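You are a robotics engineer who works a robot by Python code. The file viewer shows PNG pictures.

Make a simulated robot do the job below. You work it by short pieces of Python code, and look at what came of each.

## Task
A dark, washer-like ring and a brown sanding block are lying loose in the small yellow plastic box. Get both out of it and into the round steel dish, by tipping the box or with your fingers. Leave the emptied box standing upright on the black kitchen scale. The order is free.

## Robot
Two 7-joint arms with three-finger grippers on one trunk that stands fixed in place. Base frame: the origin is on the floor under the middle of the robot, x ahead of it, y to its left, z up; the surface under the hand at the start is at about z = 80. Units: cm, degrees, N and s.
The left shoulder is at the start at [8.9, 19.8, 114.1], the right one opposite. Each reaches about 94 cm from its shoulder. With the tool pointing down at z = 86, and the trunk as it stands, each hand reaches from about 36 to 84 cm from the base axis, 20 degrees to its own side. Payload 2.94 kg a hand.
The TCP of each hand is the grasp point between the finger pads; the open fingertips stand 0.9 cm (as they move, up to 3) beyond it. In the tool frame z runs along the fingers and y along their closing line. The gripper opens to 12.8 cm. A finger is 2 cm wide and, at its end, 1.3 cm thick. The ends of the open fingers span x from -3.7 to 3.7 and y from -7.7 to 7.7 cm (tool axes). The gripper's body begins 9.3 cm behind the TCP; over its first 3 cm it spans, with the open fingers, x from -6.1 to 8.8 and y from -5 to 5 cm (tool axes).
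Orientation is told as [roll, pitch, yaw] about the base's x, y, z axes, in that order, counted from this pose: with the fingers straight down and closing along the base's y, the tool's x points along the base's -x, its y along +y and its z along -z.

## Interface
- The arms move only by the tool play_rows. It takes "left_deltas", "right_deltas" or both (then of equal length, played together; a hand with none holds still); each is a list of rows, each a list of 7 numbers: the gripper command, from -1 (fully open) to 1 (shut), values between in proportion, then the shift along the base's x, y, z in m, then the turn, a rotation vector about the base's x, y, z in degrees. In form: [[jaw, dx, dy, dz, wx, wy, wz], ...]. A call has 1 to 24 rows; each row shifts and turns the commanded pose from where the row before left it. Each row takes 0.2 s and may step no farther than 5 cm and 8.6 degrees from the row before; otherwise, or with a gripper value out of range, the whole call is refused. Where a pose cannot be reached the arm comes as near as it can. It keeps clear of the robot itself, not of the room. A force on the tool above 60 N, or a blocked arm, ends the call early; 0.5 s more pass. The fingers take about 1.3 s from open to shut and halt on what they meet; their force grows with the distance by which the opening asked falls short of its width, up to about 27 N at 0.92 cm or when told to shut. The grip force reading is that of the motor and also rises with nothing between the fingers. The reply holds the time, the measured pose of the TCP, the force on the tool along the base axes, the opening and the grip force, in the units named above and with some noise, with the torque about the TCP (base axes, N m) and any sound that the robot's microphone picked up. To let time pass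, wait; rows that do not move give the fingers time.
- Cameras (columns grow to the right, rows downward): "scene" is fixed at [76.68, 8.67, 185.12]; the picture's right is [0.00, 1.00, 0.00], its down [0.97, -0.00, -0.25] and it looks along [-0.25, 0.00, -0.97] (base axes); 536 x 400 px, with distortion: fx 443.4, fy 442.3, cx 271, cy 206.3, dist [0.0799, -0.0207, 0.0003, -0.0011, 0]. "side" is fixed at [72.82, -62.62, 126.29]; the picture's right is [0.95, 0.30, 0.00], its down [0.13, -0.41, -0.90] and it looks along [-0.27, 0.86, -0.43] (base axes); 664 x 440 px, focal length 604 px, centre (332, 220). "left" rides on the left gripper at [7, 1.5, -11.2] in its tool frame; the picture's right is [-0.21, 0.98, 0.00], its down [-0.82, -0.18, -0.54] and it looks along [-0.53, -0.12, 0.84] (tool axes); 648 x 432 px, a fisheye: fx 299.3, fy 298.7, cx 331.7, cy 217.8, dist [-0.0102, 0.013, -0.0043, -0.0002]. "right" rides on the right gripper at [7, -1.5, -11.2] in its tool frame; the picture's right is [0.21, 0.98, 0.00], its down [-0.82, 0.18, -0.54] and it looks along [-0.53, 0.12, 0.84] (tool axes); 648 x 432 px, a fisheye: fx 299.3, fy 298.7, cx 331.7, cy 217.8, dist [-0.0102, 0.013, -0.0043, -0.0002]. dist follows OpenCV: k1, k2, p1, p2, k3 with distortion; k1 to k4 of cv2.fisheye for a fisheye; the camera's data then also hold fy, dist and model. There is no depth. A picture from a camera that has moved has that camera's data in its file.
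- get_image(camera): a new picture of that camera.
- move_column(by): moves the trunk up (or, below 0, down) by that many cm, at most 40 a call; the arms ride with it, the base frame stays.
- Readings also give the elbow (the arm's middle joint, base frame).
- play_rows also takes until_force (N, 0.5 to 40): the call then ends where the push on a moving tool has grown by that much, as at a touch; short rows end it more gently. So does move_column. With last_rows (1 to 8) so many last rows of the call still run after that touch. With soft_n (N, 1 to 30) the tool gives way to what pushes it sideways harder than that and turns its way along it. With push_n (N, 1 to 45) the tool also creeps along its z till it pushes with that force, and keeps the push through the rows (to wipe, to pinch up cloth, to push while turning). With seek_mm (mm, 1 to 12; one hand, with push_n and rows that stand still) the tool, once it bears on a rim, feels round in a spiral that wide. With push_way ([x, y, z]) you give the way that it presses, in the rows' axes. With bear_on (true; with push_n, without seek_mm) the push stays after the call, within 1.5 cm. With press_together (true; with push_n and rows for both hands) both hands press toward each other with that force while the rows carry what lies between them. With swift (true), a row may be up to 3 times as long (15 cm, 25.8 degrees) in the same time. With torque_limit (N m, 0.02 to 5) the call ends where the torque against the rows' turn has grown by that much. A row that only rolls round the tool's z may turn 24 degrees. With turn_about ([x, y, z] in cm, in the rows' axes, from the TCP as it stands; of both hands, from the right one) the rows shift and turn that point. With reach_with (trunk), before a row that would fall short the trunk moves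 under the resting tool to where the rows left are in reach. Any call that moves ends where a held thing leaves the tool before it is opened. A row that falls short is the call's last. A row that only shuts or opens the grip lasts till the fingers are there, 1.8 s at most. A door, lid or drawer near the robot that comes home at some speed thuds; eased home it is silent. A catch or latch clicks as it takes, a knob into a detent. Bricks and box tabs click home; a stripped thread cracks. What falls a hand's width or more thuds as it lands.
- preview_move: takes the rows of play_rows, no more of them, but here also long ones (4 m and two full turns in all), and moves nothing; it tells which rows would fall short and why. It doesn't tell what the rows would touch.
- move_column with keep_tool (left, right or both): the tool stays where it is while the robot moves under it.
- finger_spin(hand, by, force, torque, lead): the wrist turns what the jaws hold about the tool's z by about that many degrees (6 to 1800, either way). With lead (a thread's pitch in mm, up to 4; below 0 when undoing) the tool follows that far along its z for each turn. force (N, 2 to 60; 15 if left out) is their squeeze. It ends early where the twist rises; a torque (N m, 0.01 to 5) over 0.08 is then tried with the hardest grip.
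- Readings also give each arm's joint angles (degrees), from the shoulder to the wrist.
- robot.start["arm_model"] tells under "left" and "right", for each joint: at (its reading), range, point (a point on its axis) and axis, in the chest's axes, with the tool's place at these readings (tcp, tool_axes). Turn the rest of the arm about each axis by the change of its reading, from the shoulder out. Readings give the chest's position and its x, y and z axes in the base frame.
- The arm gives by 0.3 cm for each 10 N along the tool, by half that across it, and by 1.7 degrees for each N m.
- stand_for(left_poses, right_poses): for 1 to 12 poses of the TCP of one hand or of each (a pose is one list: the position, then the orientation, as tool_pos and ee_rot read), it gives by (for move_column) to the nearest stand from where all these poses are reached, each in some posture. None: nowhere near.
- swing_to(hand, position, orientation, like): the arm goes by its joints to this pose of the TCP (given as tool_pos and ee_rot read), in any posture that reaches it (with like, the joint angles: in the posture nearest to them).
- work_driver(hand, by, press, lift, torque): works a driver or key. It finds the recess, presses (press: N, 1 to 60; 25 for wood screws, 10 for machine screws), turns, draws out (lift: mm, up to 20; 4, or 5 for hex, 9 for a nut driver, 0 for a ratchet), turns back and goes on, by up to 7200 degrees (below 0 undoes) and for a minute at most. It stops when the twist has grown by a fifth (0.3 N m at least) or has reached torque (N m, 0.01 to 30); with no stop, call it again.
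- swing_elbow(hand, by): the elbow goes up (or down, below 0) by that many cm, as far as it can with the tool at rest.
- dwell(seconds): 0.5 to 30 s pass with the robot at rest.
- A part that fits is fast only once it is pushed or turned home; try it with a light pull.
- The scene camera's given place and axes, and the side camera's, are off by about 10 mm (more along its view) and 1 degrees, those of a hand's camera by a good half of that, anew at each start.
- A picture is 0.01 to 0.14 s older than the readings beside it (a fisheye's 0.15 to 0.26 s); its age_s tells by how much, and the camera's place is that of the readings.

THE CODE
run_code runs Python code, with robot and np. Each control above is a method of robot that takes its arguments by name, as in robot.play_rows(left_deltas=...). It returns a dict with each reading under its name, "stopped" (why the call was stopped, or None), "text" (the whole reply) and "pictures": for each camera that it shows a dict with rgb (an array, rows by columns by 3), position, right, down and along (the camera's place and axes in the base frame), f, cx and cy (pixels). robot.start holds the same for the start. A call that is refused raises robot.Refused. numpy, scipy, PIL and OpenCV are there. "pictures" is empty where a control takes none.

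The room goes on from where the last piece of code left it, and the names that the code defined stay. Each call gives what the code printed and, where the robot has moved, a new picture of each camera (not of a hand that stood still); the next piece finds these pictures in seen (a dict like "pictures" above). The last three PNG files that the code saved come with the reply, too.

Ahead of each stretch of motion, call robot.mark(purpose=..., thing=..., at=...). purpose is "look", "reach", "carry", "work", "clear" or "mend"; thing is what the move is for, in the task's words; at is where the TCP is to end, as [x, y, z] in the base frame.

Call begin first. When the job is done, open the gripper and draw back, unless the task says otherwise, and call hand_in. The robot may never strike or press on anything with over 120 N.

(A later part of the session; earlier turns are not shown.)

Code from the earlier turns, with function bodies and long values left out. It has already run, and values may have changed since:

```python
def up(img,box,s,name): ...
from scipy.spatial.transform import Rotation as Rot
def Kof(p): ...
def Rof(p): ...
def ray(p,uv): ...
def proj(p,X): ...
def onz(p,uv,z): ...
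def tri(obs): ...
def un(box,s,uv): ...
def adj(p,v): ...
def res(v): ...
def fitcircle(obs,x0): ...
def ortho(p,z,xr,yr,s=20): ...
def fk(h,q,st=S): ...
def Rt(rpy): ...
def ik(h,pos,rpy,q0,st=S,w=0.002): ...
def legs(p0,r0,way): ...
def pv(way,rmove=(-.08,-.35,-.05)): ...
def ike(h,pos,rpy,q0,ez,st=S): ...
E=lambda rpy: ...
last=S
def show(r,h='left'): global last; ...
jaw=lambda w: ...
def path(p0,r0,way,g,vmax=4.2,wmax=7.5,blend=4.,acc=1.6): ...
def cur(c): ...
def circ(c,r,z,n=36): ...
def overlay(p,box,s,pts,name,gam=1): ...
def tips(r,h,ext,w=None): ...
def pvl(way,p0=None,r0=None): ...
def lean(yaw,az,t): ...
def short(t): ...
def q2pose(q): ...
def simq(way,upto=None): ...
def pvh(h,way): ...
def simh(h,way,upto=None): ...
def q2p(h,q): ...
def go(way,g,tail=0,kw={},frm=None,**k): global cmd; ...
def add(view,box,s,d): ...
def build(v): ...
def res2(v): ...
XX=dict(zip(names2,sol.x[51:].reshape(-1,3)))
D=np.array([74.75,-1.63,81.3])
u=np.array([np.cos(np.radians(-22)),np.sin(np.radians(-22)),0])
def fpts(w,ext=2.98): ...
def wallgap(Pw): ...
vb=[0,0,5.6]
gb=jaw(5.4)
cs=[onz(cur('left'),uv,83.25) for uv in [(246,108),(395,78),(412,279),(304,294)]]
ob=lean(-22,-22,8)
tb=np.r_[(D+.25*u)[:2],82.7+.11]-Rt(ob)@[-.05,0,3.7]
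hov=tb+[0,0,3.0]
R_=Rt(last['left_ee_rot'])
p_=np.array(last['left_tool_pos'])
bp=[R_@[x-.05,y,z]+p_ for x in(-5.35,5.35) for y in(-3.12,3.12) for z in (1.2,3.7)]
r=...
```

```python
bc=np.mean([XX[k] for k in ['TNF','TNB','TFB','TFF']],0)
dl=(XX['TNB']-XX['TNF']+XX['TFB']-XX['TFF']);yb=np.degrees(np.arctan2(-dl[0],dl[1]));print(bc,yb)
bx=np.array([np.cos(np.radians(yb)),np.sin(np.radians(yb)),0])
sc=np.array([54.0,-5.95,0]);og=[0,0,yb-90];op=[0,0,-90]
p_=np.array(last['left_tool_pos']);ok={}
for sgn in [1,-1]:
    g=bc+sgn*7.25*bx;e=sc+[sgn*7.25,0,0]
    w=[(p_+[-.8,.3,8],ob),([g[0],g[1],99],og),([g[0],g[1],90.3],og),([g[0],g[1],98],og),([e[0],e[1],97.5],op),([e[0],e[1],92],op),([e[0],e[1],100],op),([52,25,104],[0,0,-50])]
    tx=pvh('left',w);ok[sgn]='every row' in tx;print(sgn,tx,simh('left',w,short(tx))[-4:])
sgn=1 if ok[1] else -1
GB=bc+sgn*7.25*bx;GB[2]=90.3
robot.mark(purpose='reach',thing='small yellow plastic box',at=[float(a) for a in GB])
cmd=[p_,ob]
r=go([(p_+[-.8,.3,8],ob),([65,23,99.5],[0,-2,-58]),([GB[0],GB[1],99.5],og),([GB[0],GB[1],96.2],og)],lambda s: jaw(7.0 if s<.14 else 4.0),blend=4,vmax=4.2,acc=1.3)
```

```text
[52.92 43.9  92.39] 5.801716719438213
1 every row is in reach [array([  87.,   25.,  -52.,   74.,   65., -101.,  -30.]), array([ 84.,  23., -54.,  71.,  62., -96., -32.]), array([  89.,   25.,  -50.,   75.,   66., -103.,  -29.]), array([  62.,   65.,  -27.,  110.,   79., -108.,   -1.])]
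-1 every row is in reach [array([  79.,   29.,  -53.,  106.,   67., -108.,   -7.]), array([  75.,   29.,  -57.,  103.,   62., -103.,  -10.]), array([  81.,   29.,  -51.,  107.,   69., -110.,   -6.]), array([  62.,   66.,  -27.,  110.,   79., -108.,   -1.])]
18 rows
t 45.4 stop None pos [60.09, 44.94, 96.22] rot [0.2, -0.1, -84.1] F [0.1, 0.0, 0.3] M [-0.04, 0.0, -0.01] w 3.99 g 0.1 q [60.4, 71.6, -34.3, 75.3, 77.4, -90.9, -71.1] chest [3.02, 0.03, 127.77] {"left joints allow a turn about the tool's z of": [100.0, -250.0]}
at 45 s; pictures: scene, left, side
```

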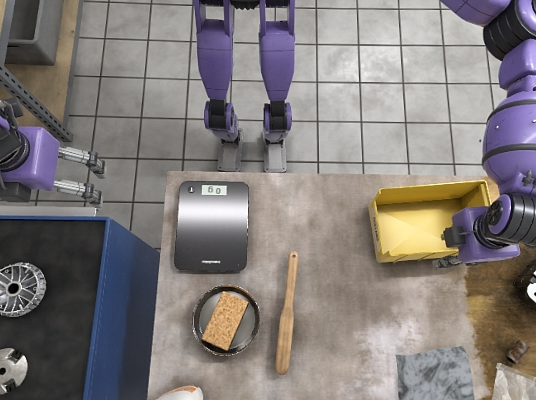

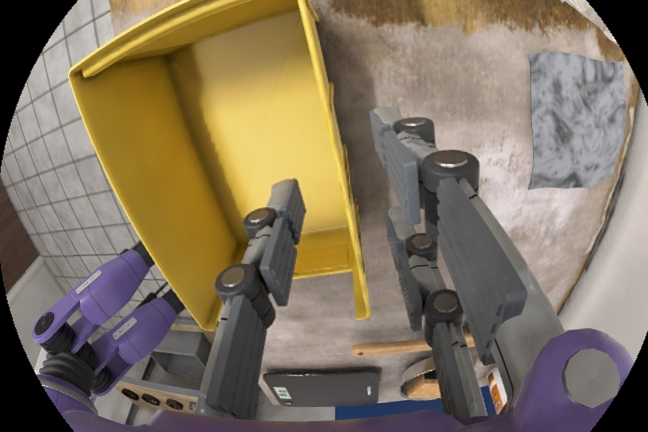

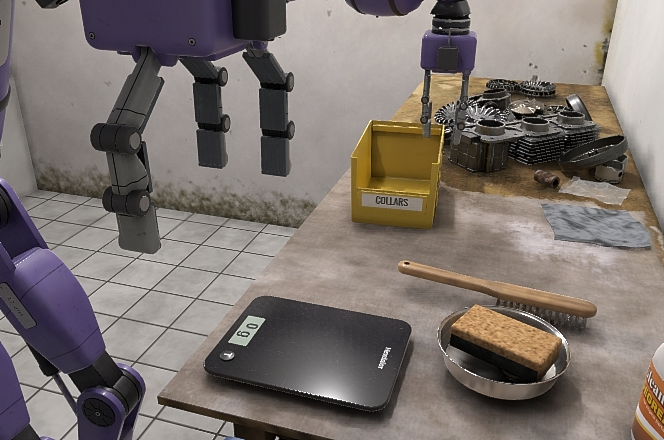

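```python
wl=[XX['TFF']+(XX['TFB']-XX['TFF'])*t for t in np.linspace(0,1,12)]+[XX['TNF']+(XX['TNB']-XX['TNF'])*t for t in np.linspace(0,1,12)]
overlay(cur('left'),(0,0,648,432),2,wl+tips(last,'left',3.0),'a.png',.9)
overlay(cur('scene'),(180,275,272,365),10,[],'b.png',.8)
overlay(cur('side'),(425,290,585,410),7,[],'c.png',.7)
```

```text
at 45 s; pictures: a.png, b.png, c.png
```

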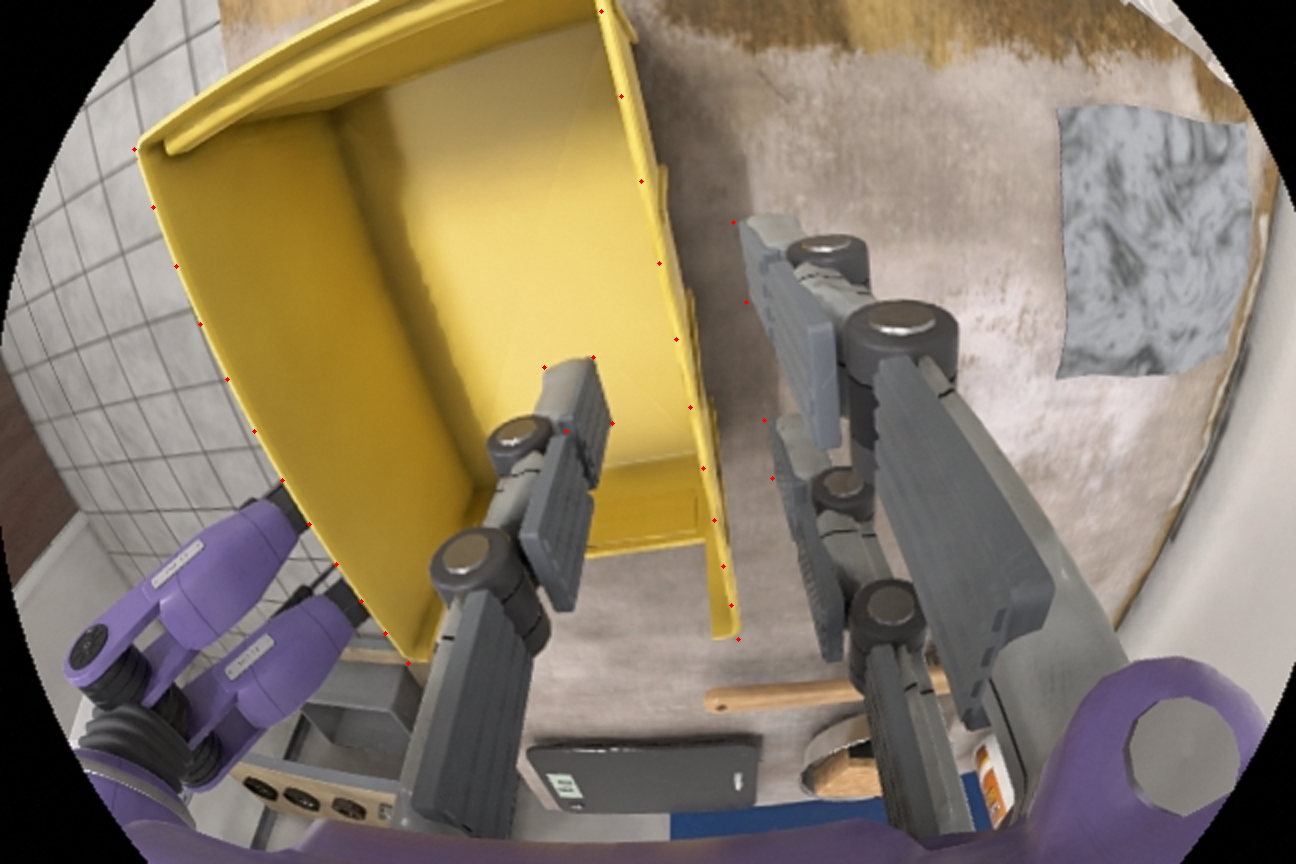

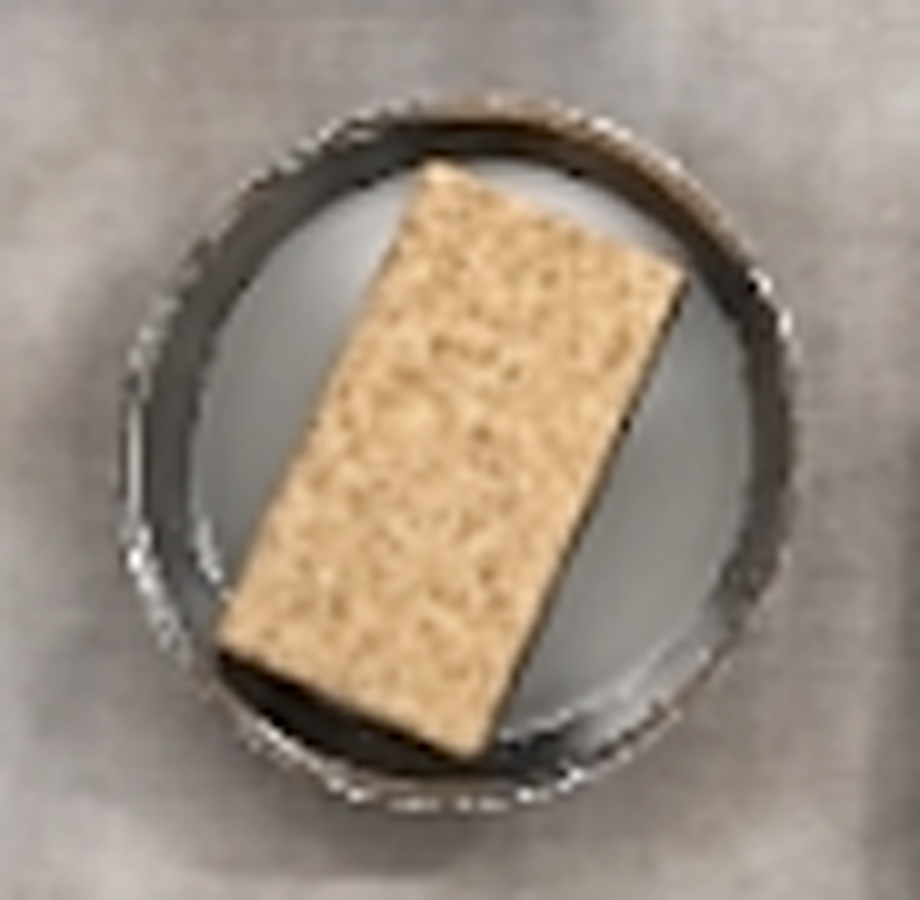

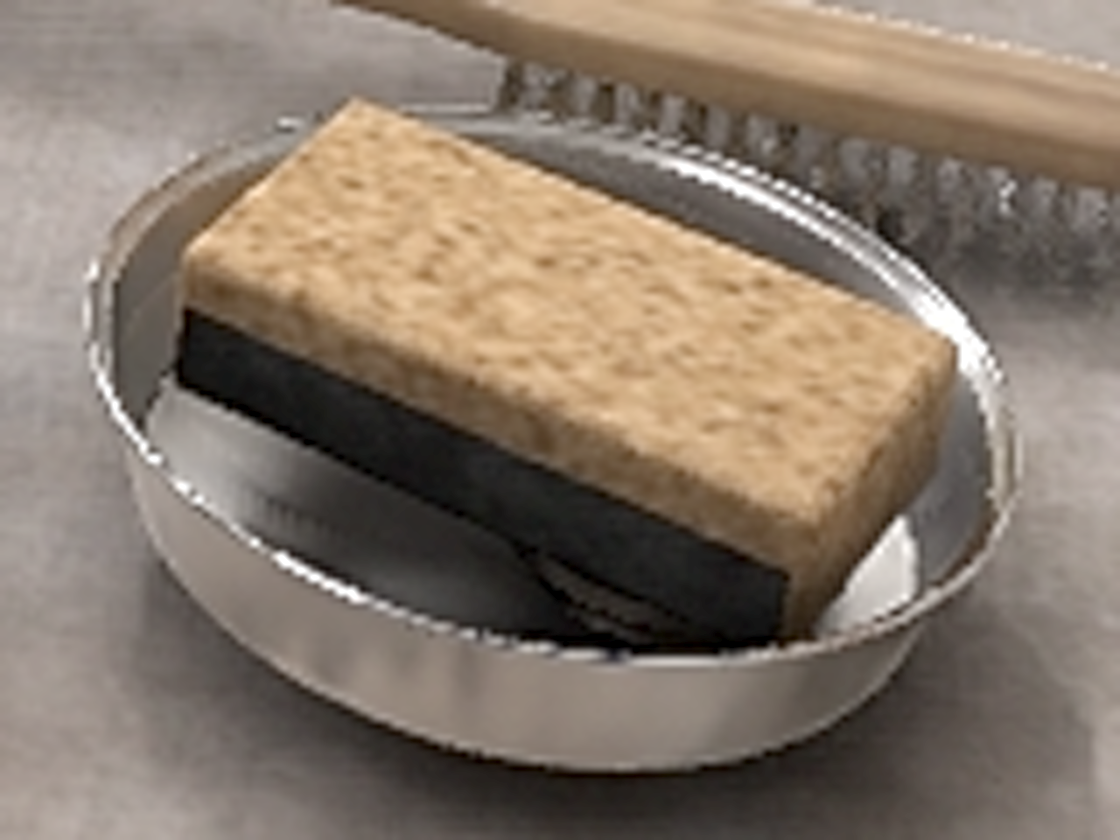

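```python
GB[2]=90.1
robot.mark(purpose='reach',thing='small yellow plastic box',at=[float(a) for a in GB])
r=go([(GB,og)],lambda s: jaw(4.0-2.0*s),vmax=1.8,acc=.9)
r=robot.play_rows(left_deltas=[[1,0,0,0,0,0,0]]*3);show(r)
```

```text
6 rows
t 46.8 stop None pos [60.19, 44.78, 90.26] rot [-0.1, -0.1, -84.1] F [0.5, -0.1, 0.6] M [0.01, 0.02, -0.02] w 2.09 g 0.0 q [57.7, 67.7, -35.8, 71.6, 74.6, -85.8, -72.7] chest [3.04, 0.02, 127.77] {"left joints allow a turn about the tool's z of": [100.0, -250.0]}
t 48.2 stop None pos [60.18, 44.73, 90.29] rot [-0.3, 0.0, -84.0] F [-0.5, 0.8, -0.2] M [-0.02, 0.12, 0.0] w 0.3 g 24.7 q [57.6, 67.8, -35.8, 71.7, 74.7, -85.9, -72.6] chest [3.04, 0.03, 127.77] {'left_mean force': [-0.22, 0.21, 0.13], 'right_mean force': [-0.04, -0.14, -0.02], "left joints allow a turn about the tool's z of": [100.0, -250.0]}
at 48 s; pictures: scene, left, side
```

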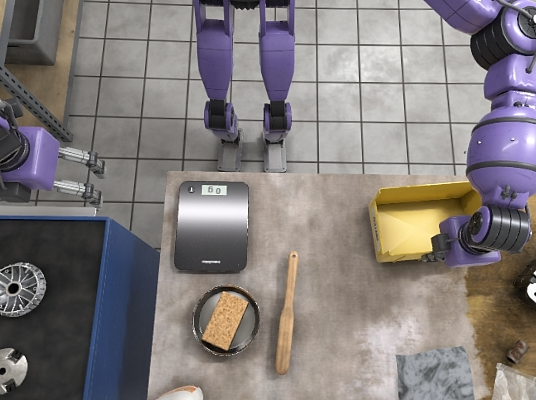

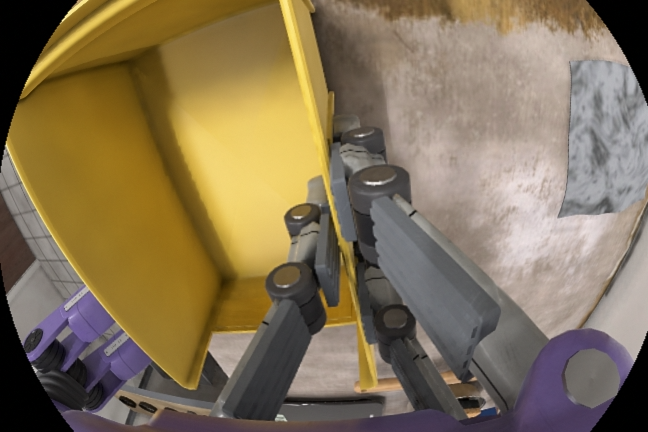

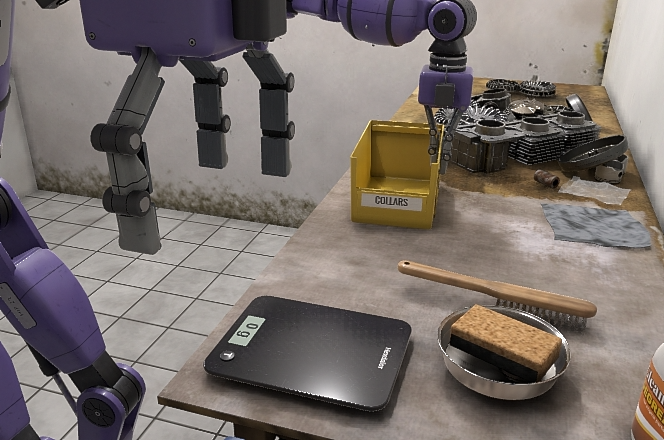

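```python
H8={c:seen[c] for c in seen};r8=last
Rg=Rt(last['left_ee_rot']);pg=np.array(last['left_tool_pos'])
BL=[Rg.T@(np.r_[XX[k][:2],z]-pg) for k in ['TNF','TNB','TFB','TFF'] for z in (92.4,80.0)]
PB=np.array([61.25,-5.85,92.15])
robot.mark(purpose='carry',thing='emptied yellow plastic box',at=[float(a) for a in PB])
cmd=[np.array([60.16,44.7,90.2]),og]
r=go([([60.16,44.2,98],og),([61.25,-4.8,97.6],op),(PB+[0,0,2.2],op)],1,blend=4,vmax=3.5,acc=.9)
```

```text
21 rows
t 52.9 stop None pos [61.4, -5.99, 94.23] rot [0.0, -0.2, -89.8] F [0.5, -1.3, -4.0] M [0.0, -0.24, -0.02] w 0.3 g 25.2 q [84.8, 23.5, -52.0, 72.4, 62.6, -98.2, -31.3] chest [3.06, 0.02, 127.75] {"left joints allow a turn about the tool's z of": [130.0, -220.0]}
at 53 s; pictures: scene, left, side
```

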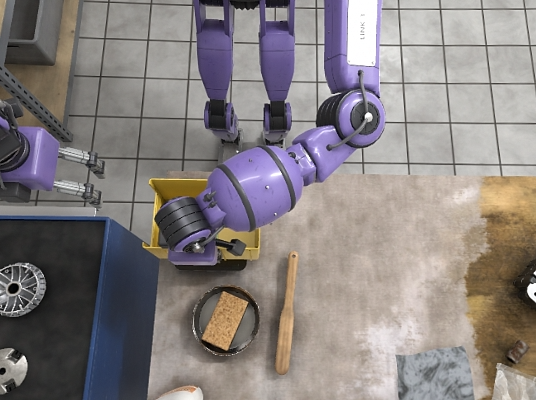

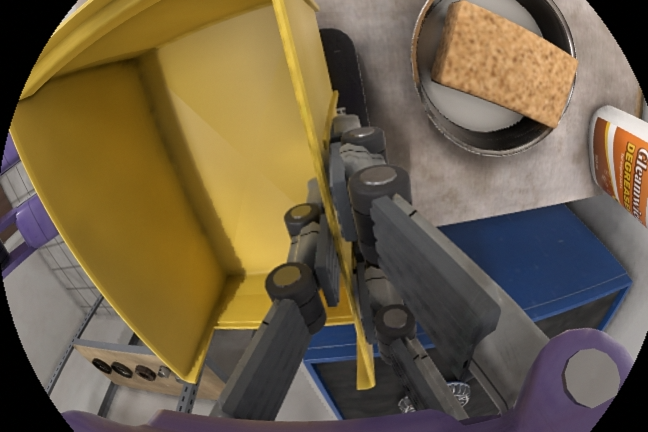

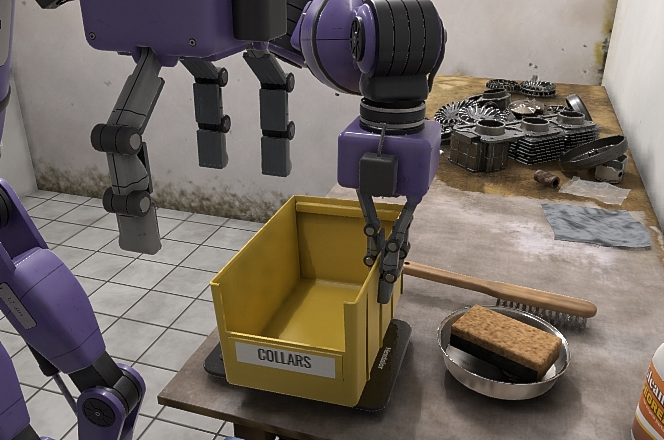

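```python
R_=Rt(last['left_ee_rot']);p_=np.array(last['left_tool_pos']);BW=[R_@b+p_ for b in BL];print(np.array(BW))
overlay(cur('side'),(180,160,480,440),4,BW,'a.png',.8)
overlay(cur('scene'),(140,160,300,300),6,BW,'b.png',.8)
```

```text
[[ 46.77 -17.56  96.3 ]
 [ 46.83 -17.61  83.9 ]
 [ 46.74   5.49  96.22]
 [ 46.8    5.45  83.82]
 [ 61.42   5.53  96.3 ]
 [ 61.49   5.48  83.9 ]
 [ 61.39 -17.76  96.38]
 [ 61.46 -17.8   83.98]]
at 53 s; pictures: a.png, b.png
```

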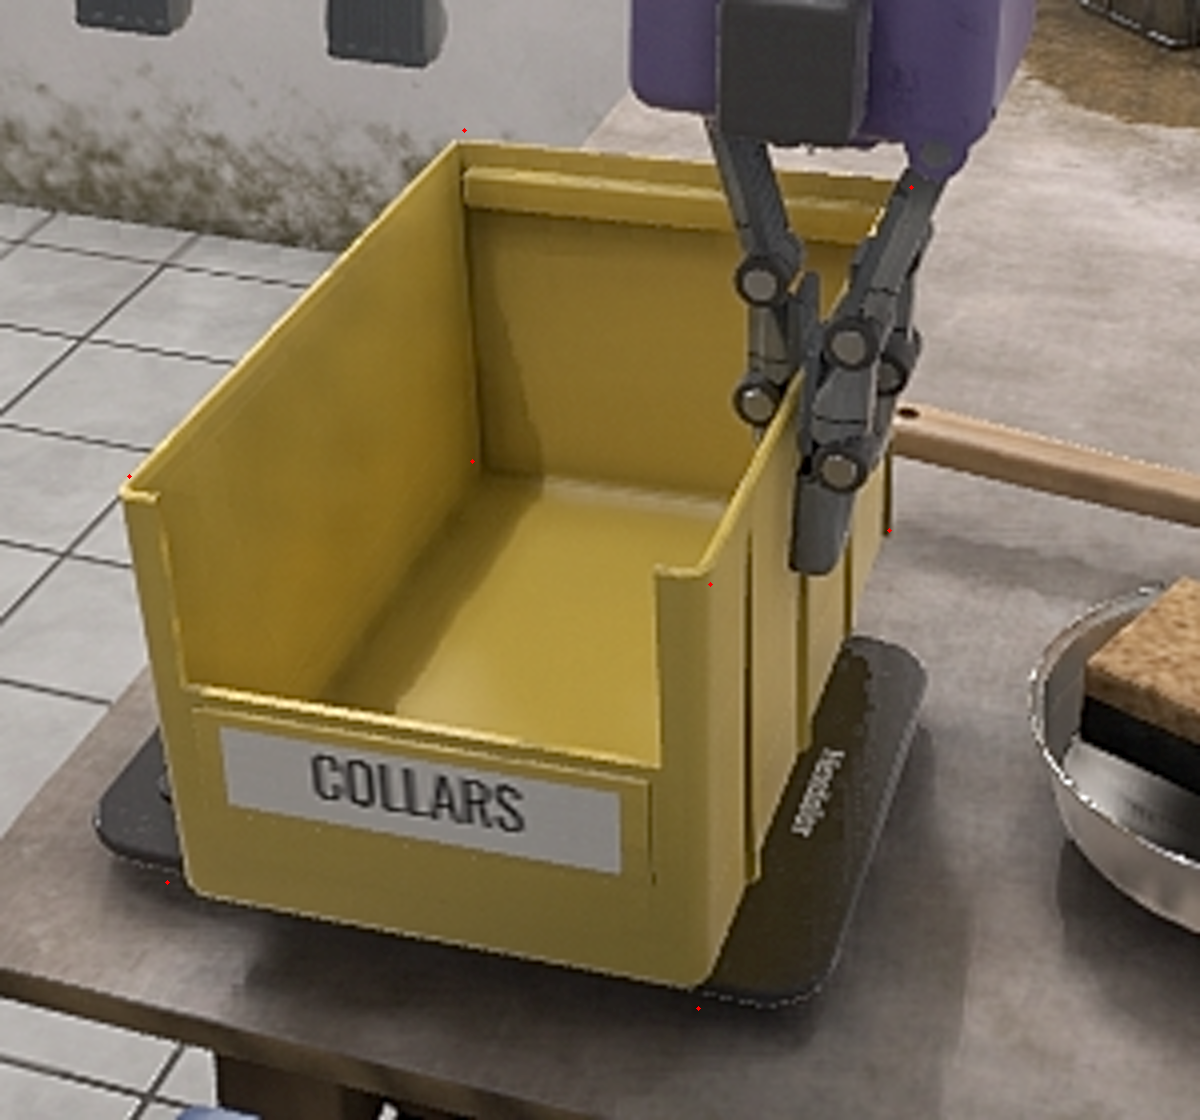

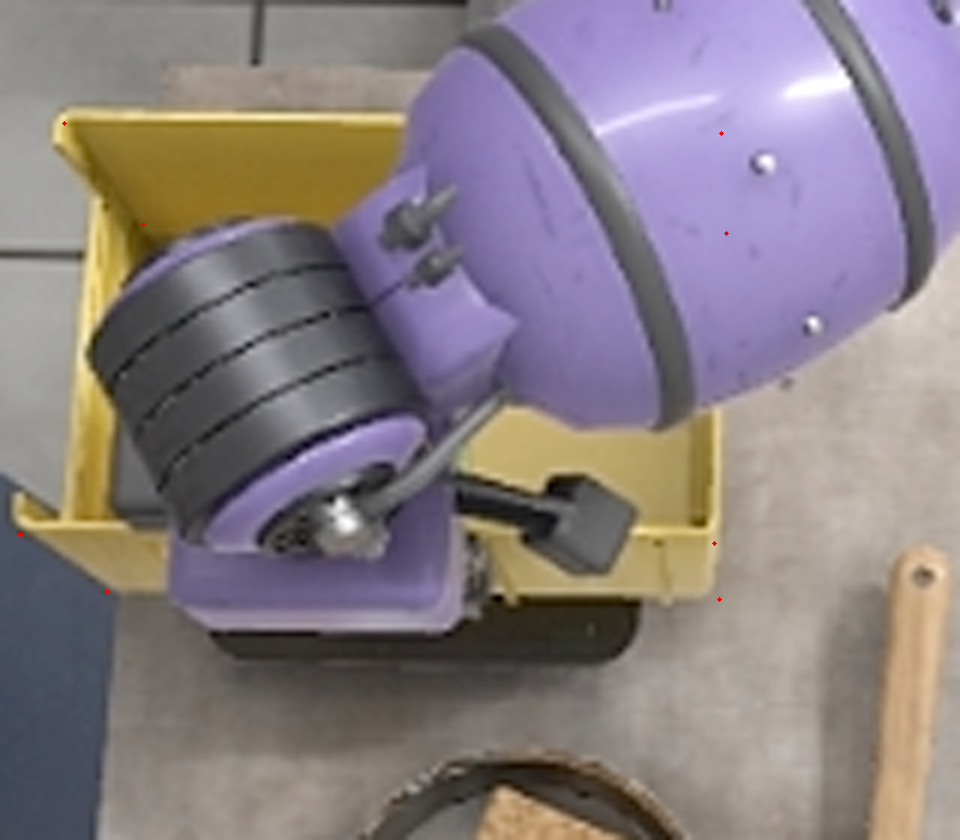

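```python
robot.mark(purpose='carry',thing='emptied yellow plastic box',at=[61.4,-5.75,92.0])
cmd=[np.array(last['left_tool_pos']),op]
op2=list((Rot.from_rotvec([0,np.radians(1.2),0])*E(op)).as_euler('xyz',degrees=True))
r=go([([61.45,-5.75,92.9],op2),([61.45,-5.75,91.7],op2)],1,vmax=.35,acc=.25,blend=.3,kw=dict(until_force=3))
```

```text
9 rows
t 55.4 stop stopped in row 9 (left hand): the force on the tool changed by as much as was asked; the commanded pose now lies on the row's line, as far along as the tool got pos [61.35, -5.55, 92.01] rot [-1.7, -0.1, -89.8] F [0.3, 0.7, -0.8] M [0.01, 0.03, -0.02] w 0.3 g 24.7 q [83.6, 22.7, -52.4, 69.7, 62.5, -97.0, -33.2] chest [3.04, 0.02, 127.75] {"left joints allow a turn about the tool's z of": [140.0, -230.0], 'stopped in row 9 (left hand)': "the force on the tool changed by as much as was asked; the commanded pose now lies on the row's line, as far along as the tool got"}
at 55 s; pictures: scene, left, side
```

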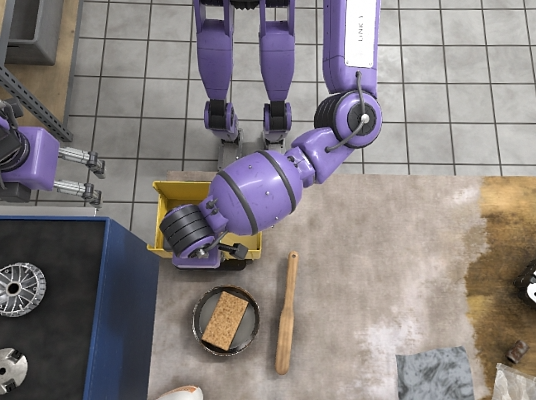

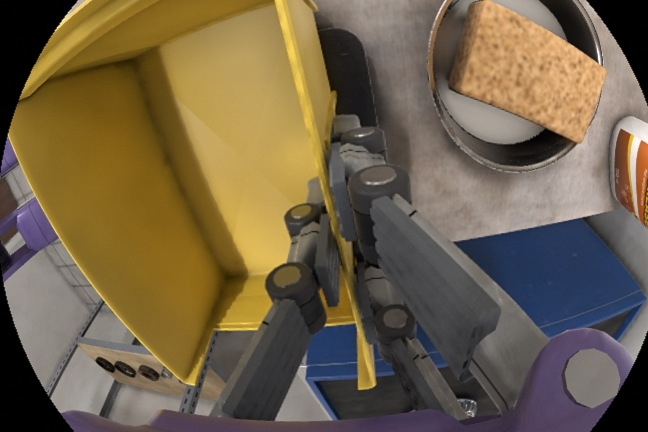

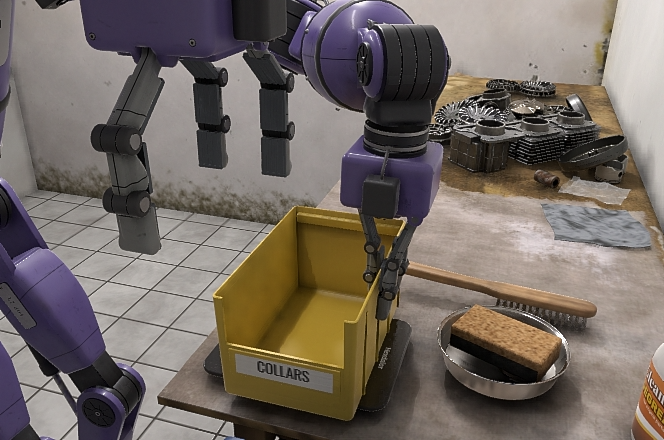

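```python
robot.mark(purpose='clear',thing='emptied yellow plastic box',at=[57,20,103])
p_=np.array(last['left_tool_pos'])
rows=[[jaw(4),0,0,0,0,0,0]]*2+path(p_,op2,[(p_+[0,0,11],op),([57,20,103],[0,0,-65])],lambda s: jaw(4) if s<.3 else -1,blend=3.5,vmax=3.8,acc=1.0)
t=robot.preview_move(left_deltas=rows)['text'];print(t)
if 'every row' in t: show(robot.play_rows(left_deltas=rows))
```

```text
every row is in reach
t 59.5 stop None pos [56.82, 20.06, 103.08] rot [0.0, 0.0, -65.1] F [0.1, 0.2, 0.3] M [-0.03, -0.03, -0.02] w 12.8 g 0.1 q [77.5, 63.5, -47.0, 101.0, 81.8, -98.8, -13.6] chest [3.05, 0.02, 127.74] {"left joints allow a turn about the tool's z of": [160.0, -190.0]}
at 59 s; pictures: scene, left, side
```

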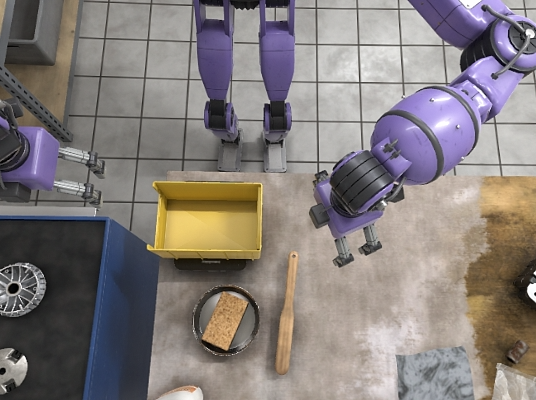

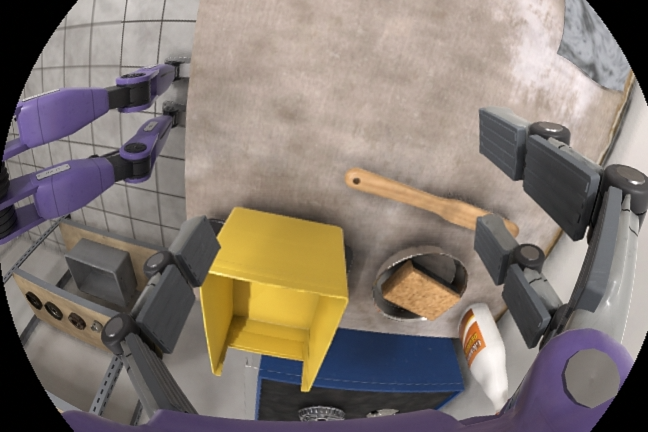

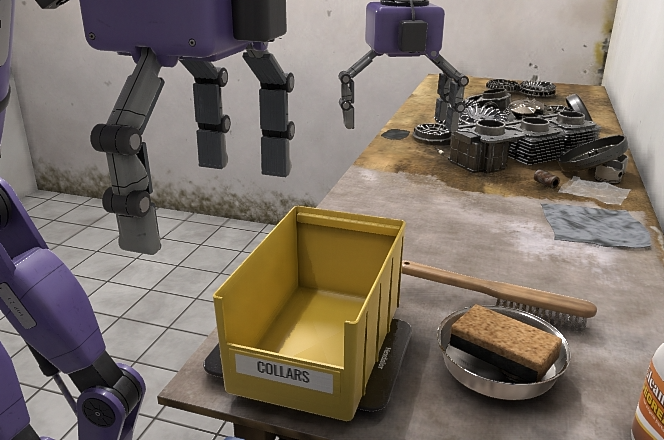

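```python
overlay(cur('scene'),(135,160,315,390),5,[XX['tare'],XX['logo'],XX['hole']]+circ((74.74,-1.68),7.45,84.2,12),'a.png',.8)
overlay(cur('side'),(180,190,610,440),3,[XX['logo'],XX['hole']],'b.png',.75)
```

```text
at 59 s; pictures: a.png, b.png
```

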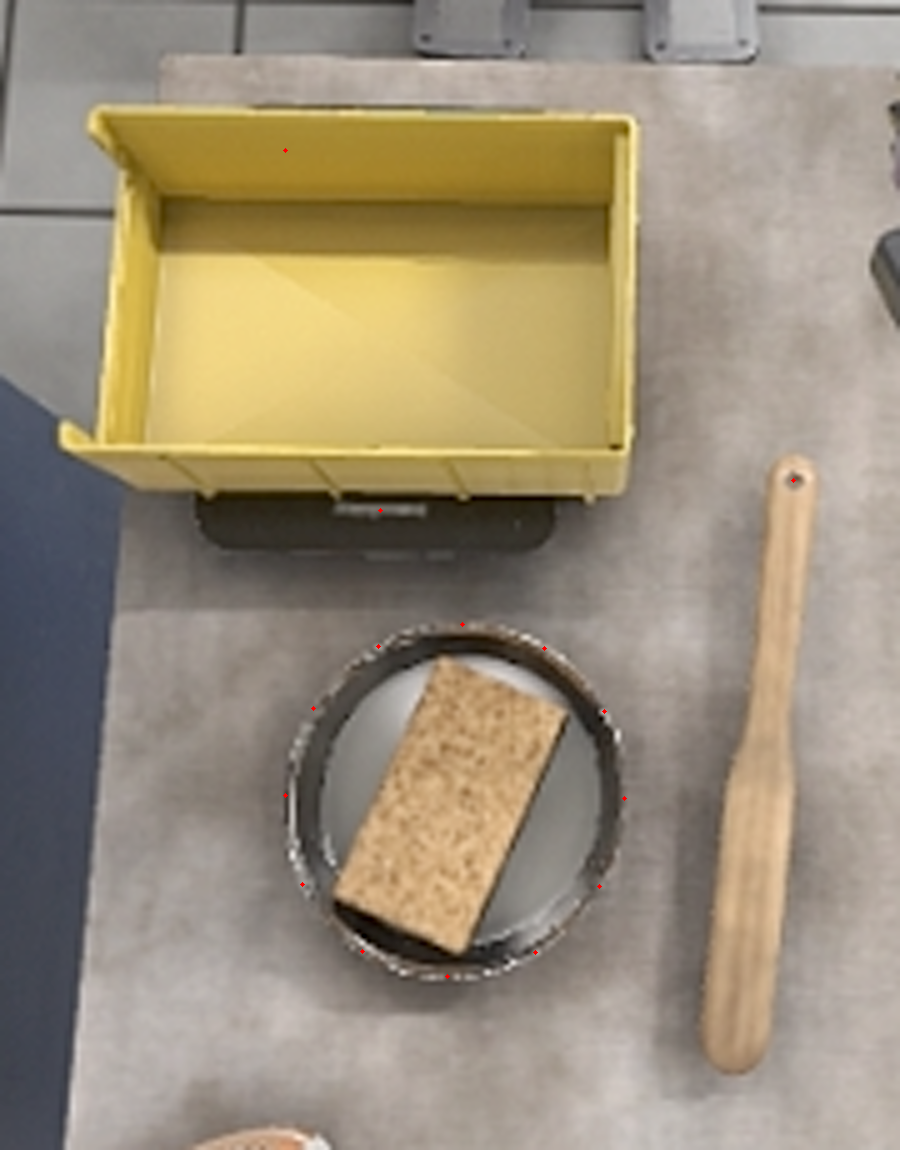

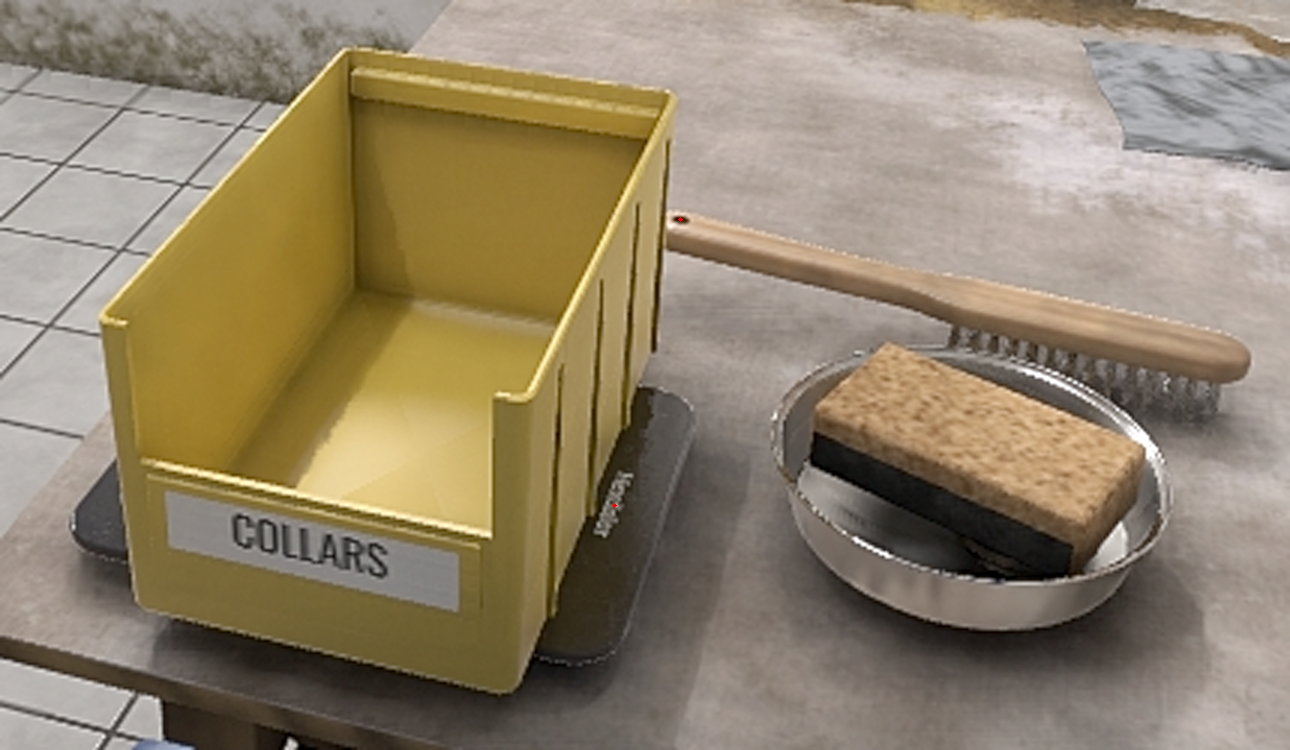

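Request:
hand_in()

```text
Handed in.
```

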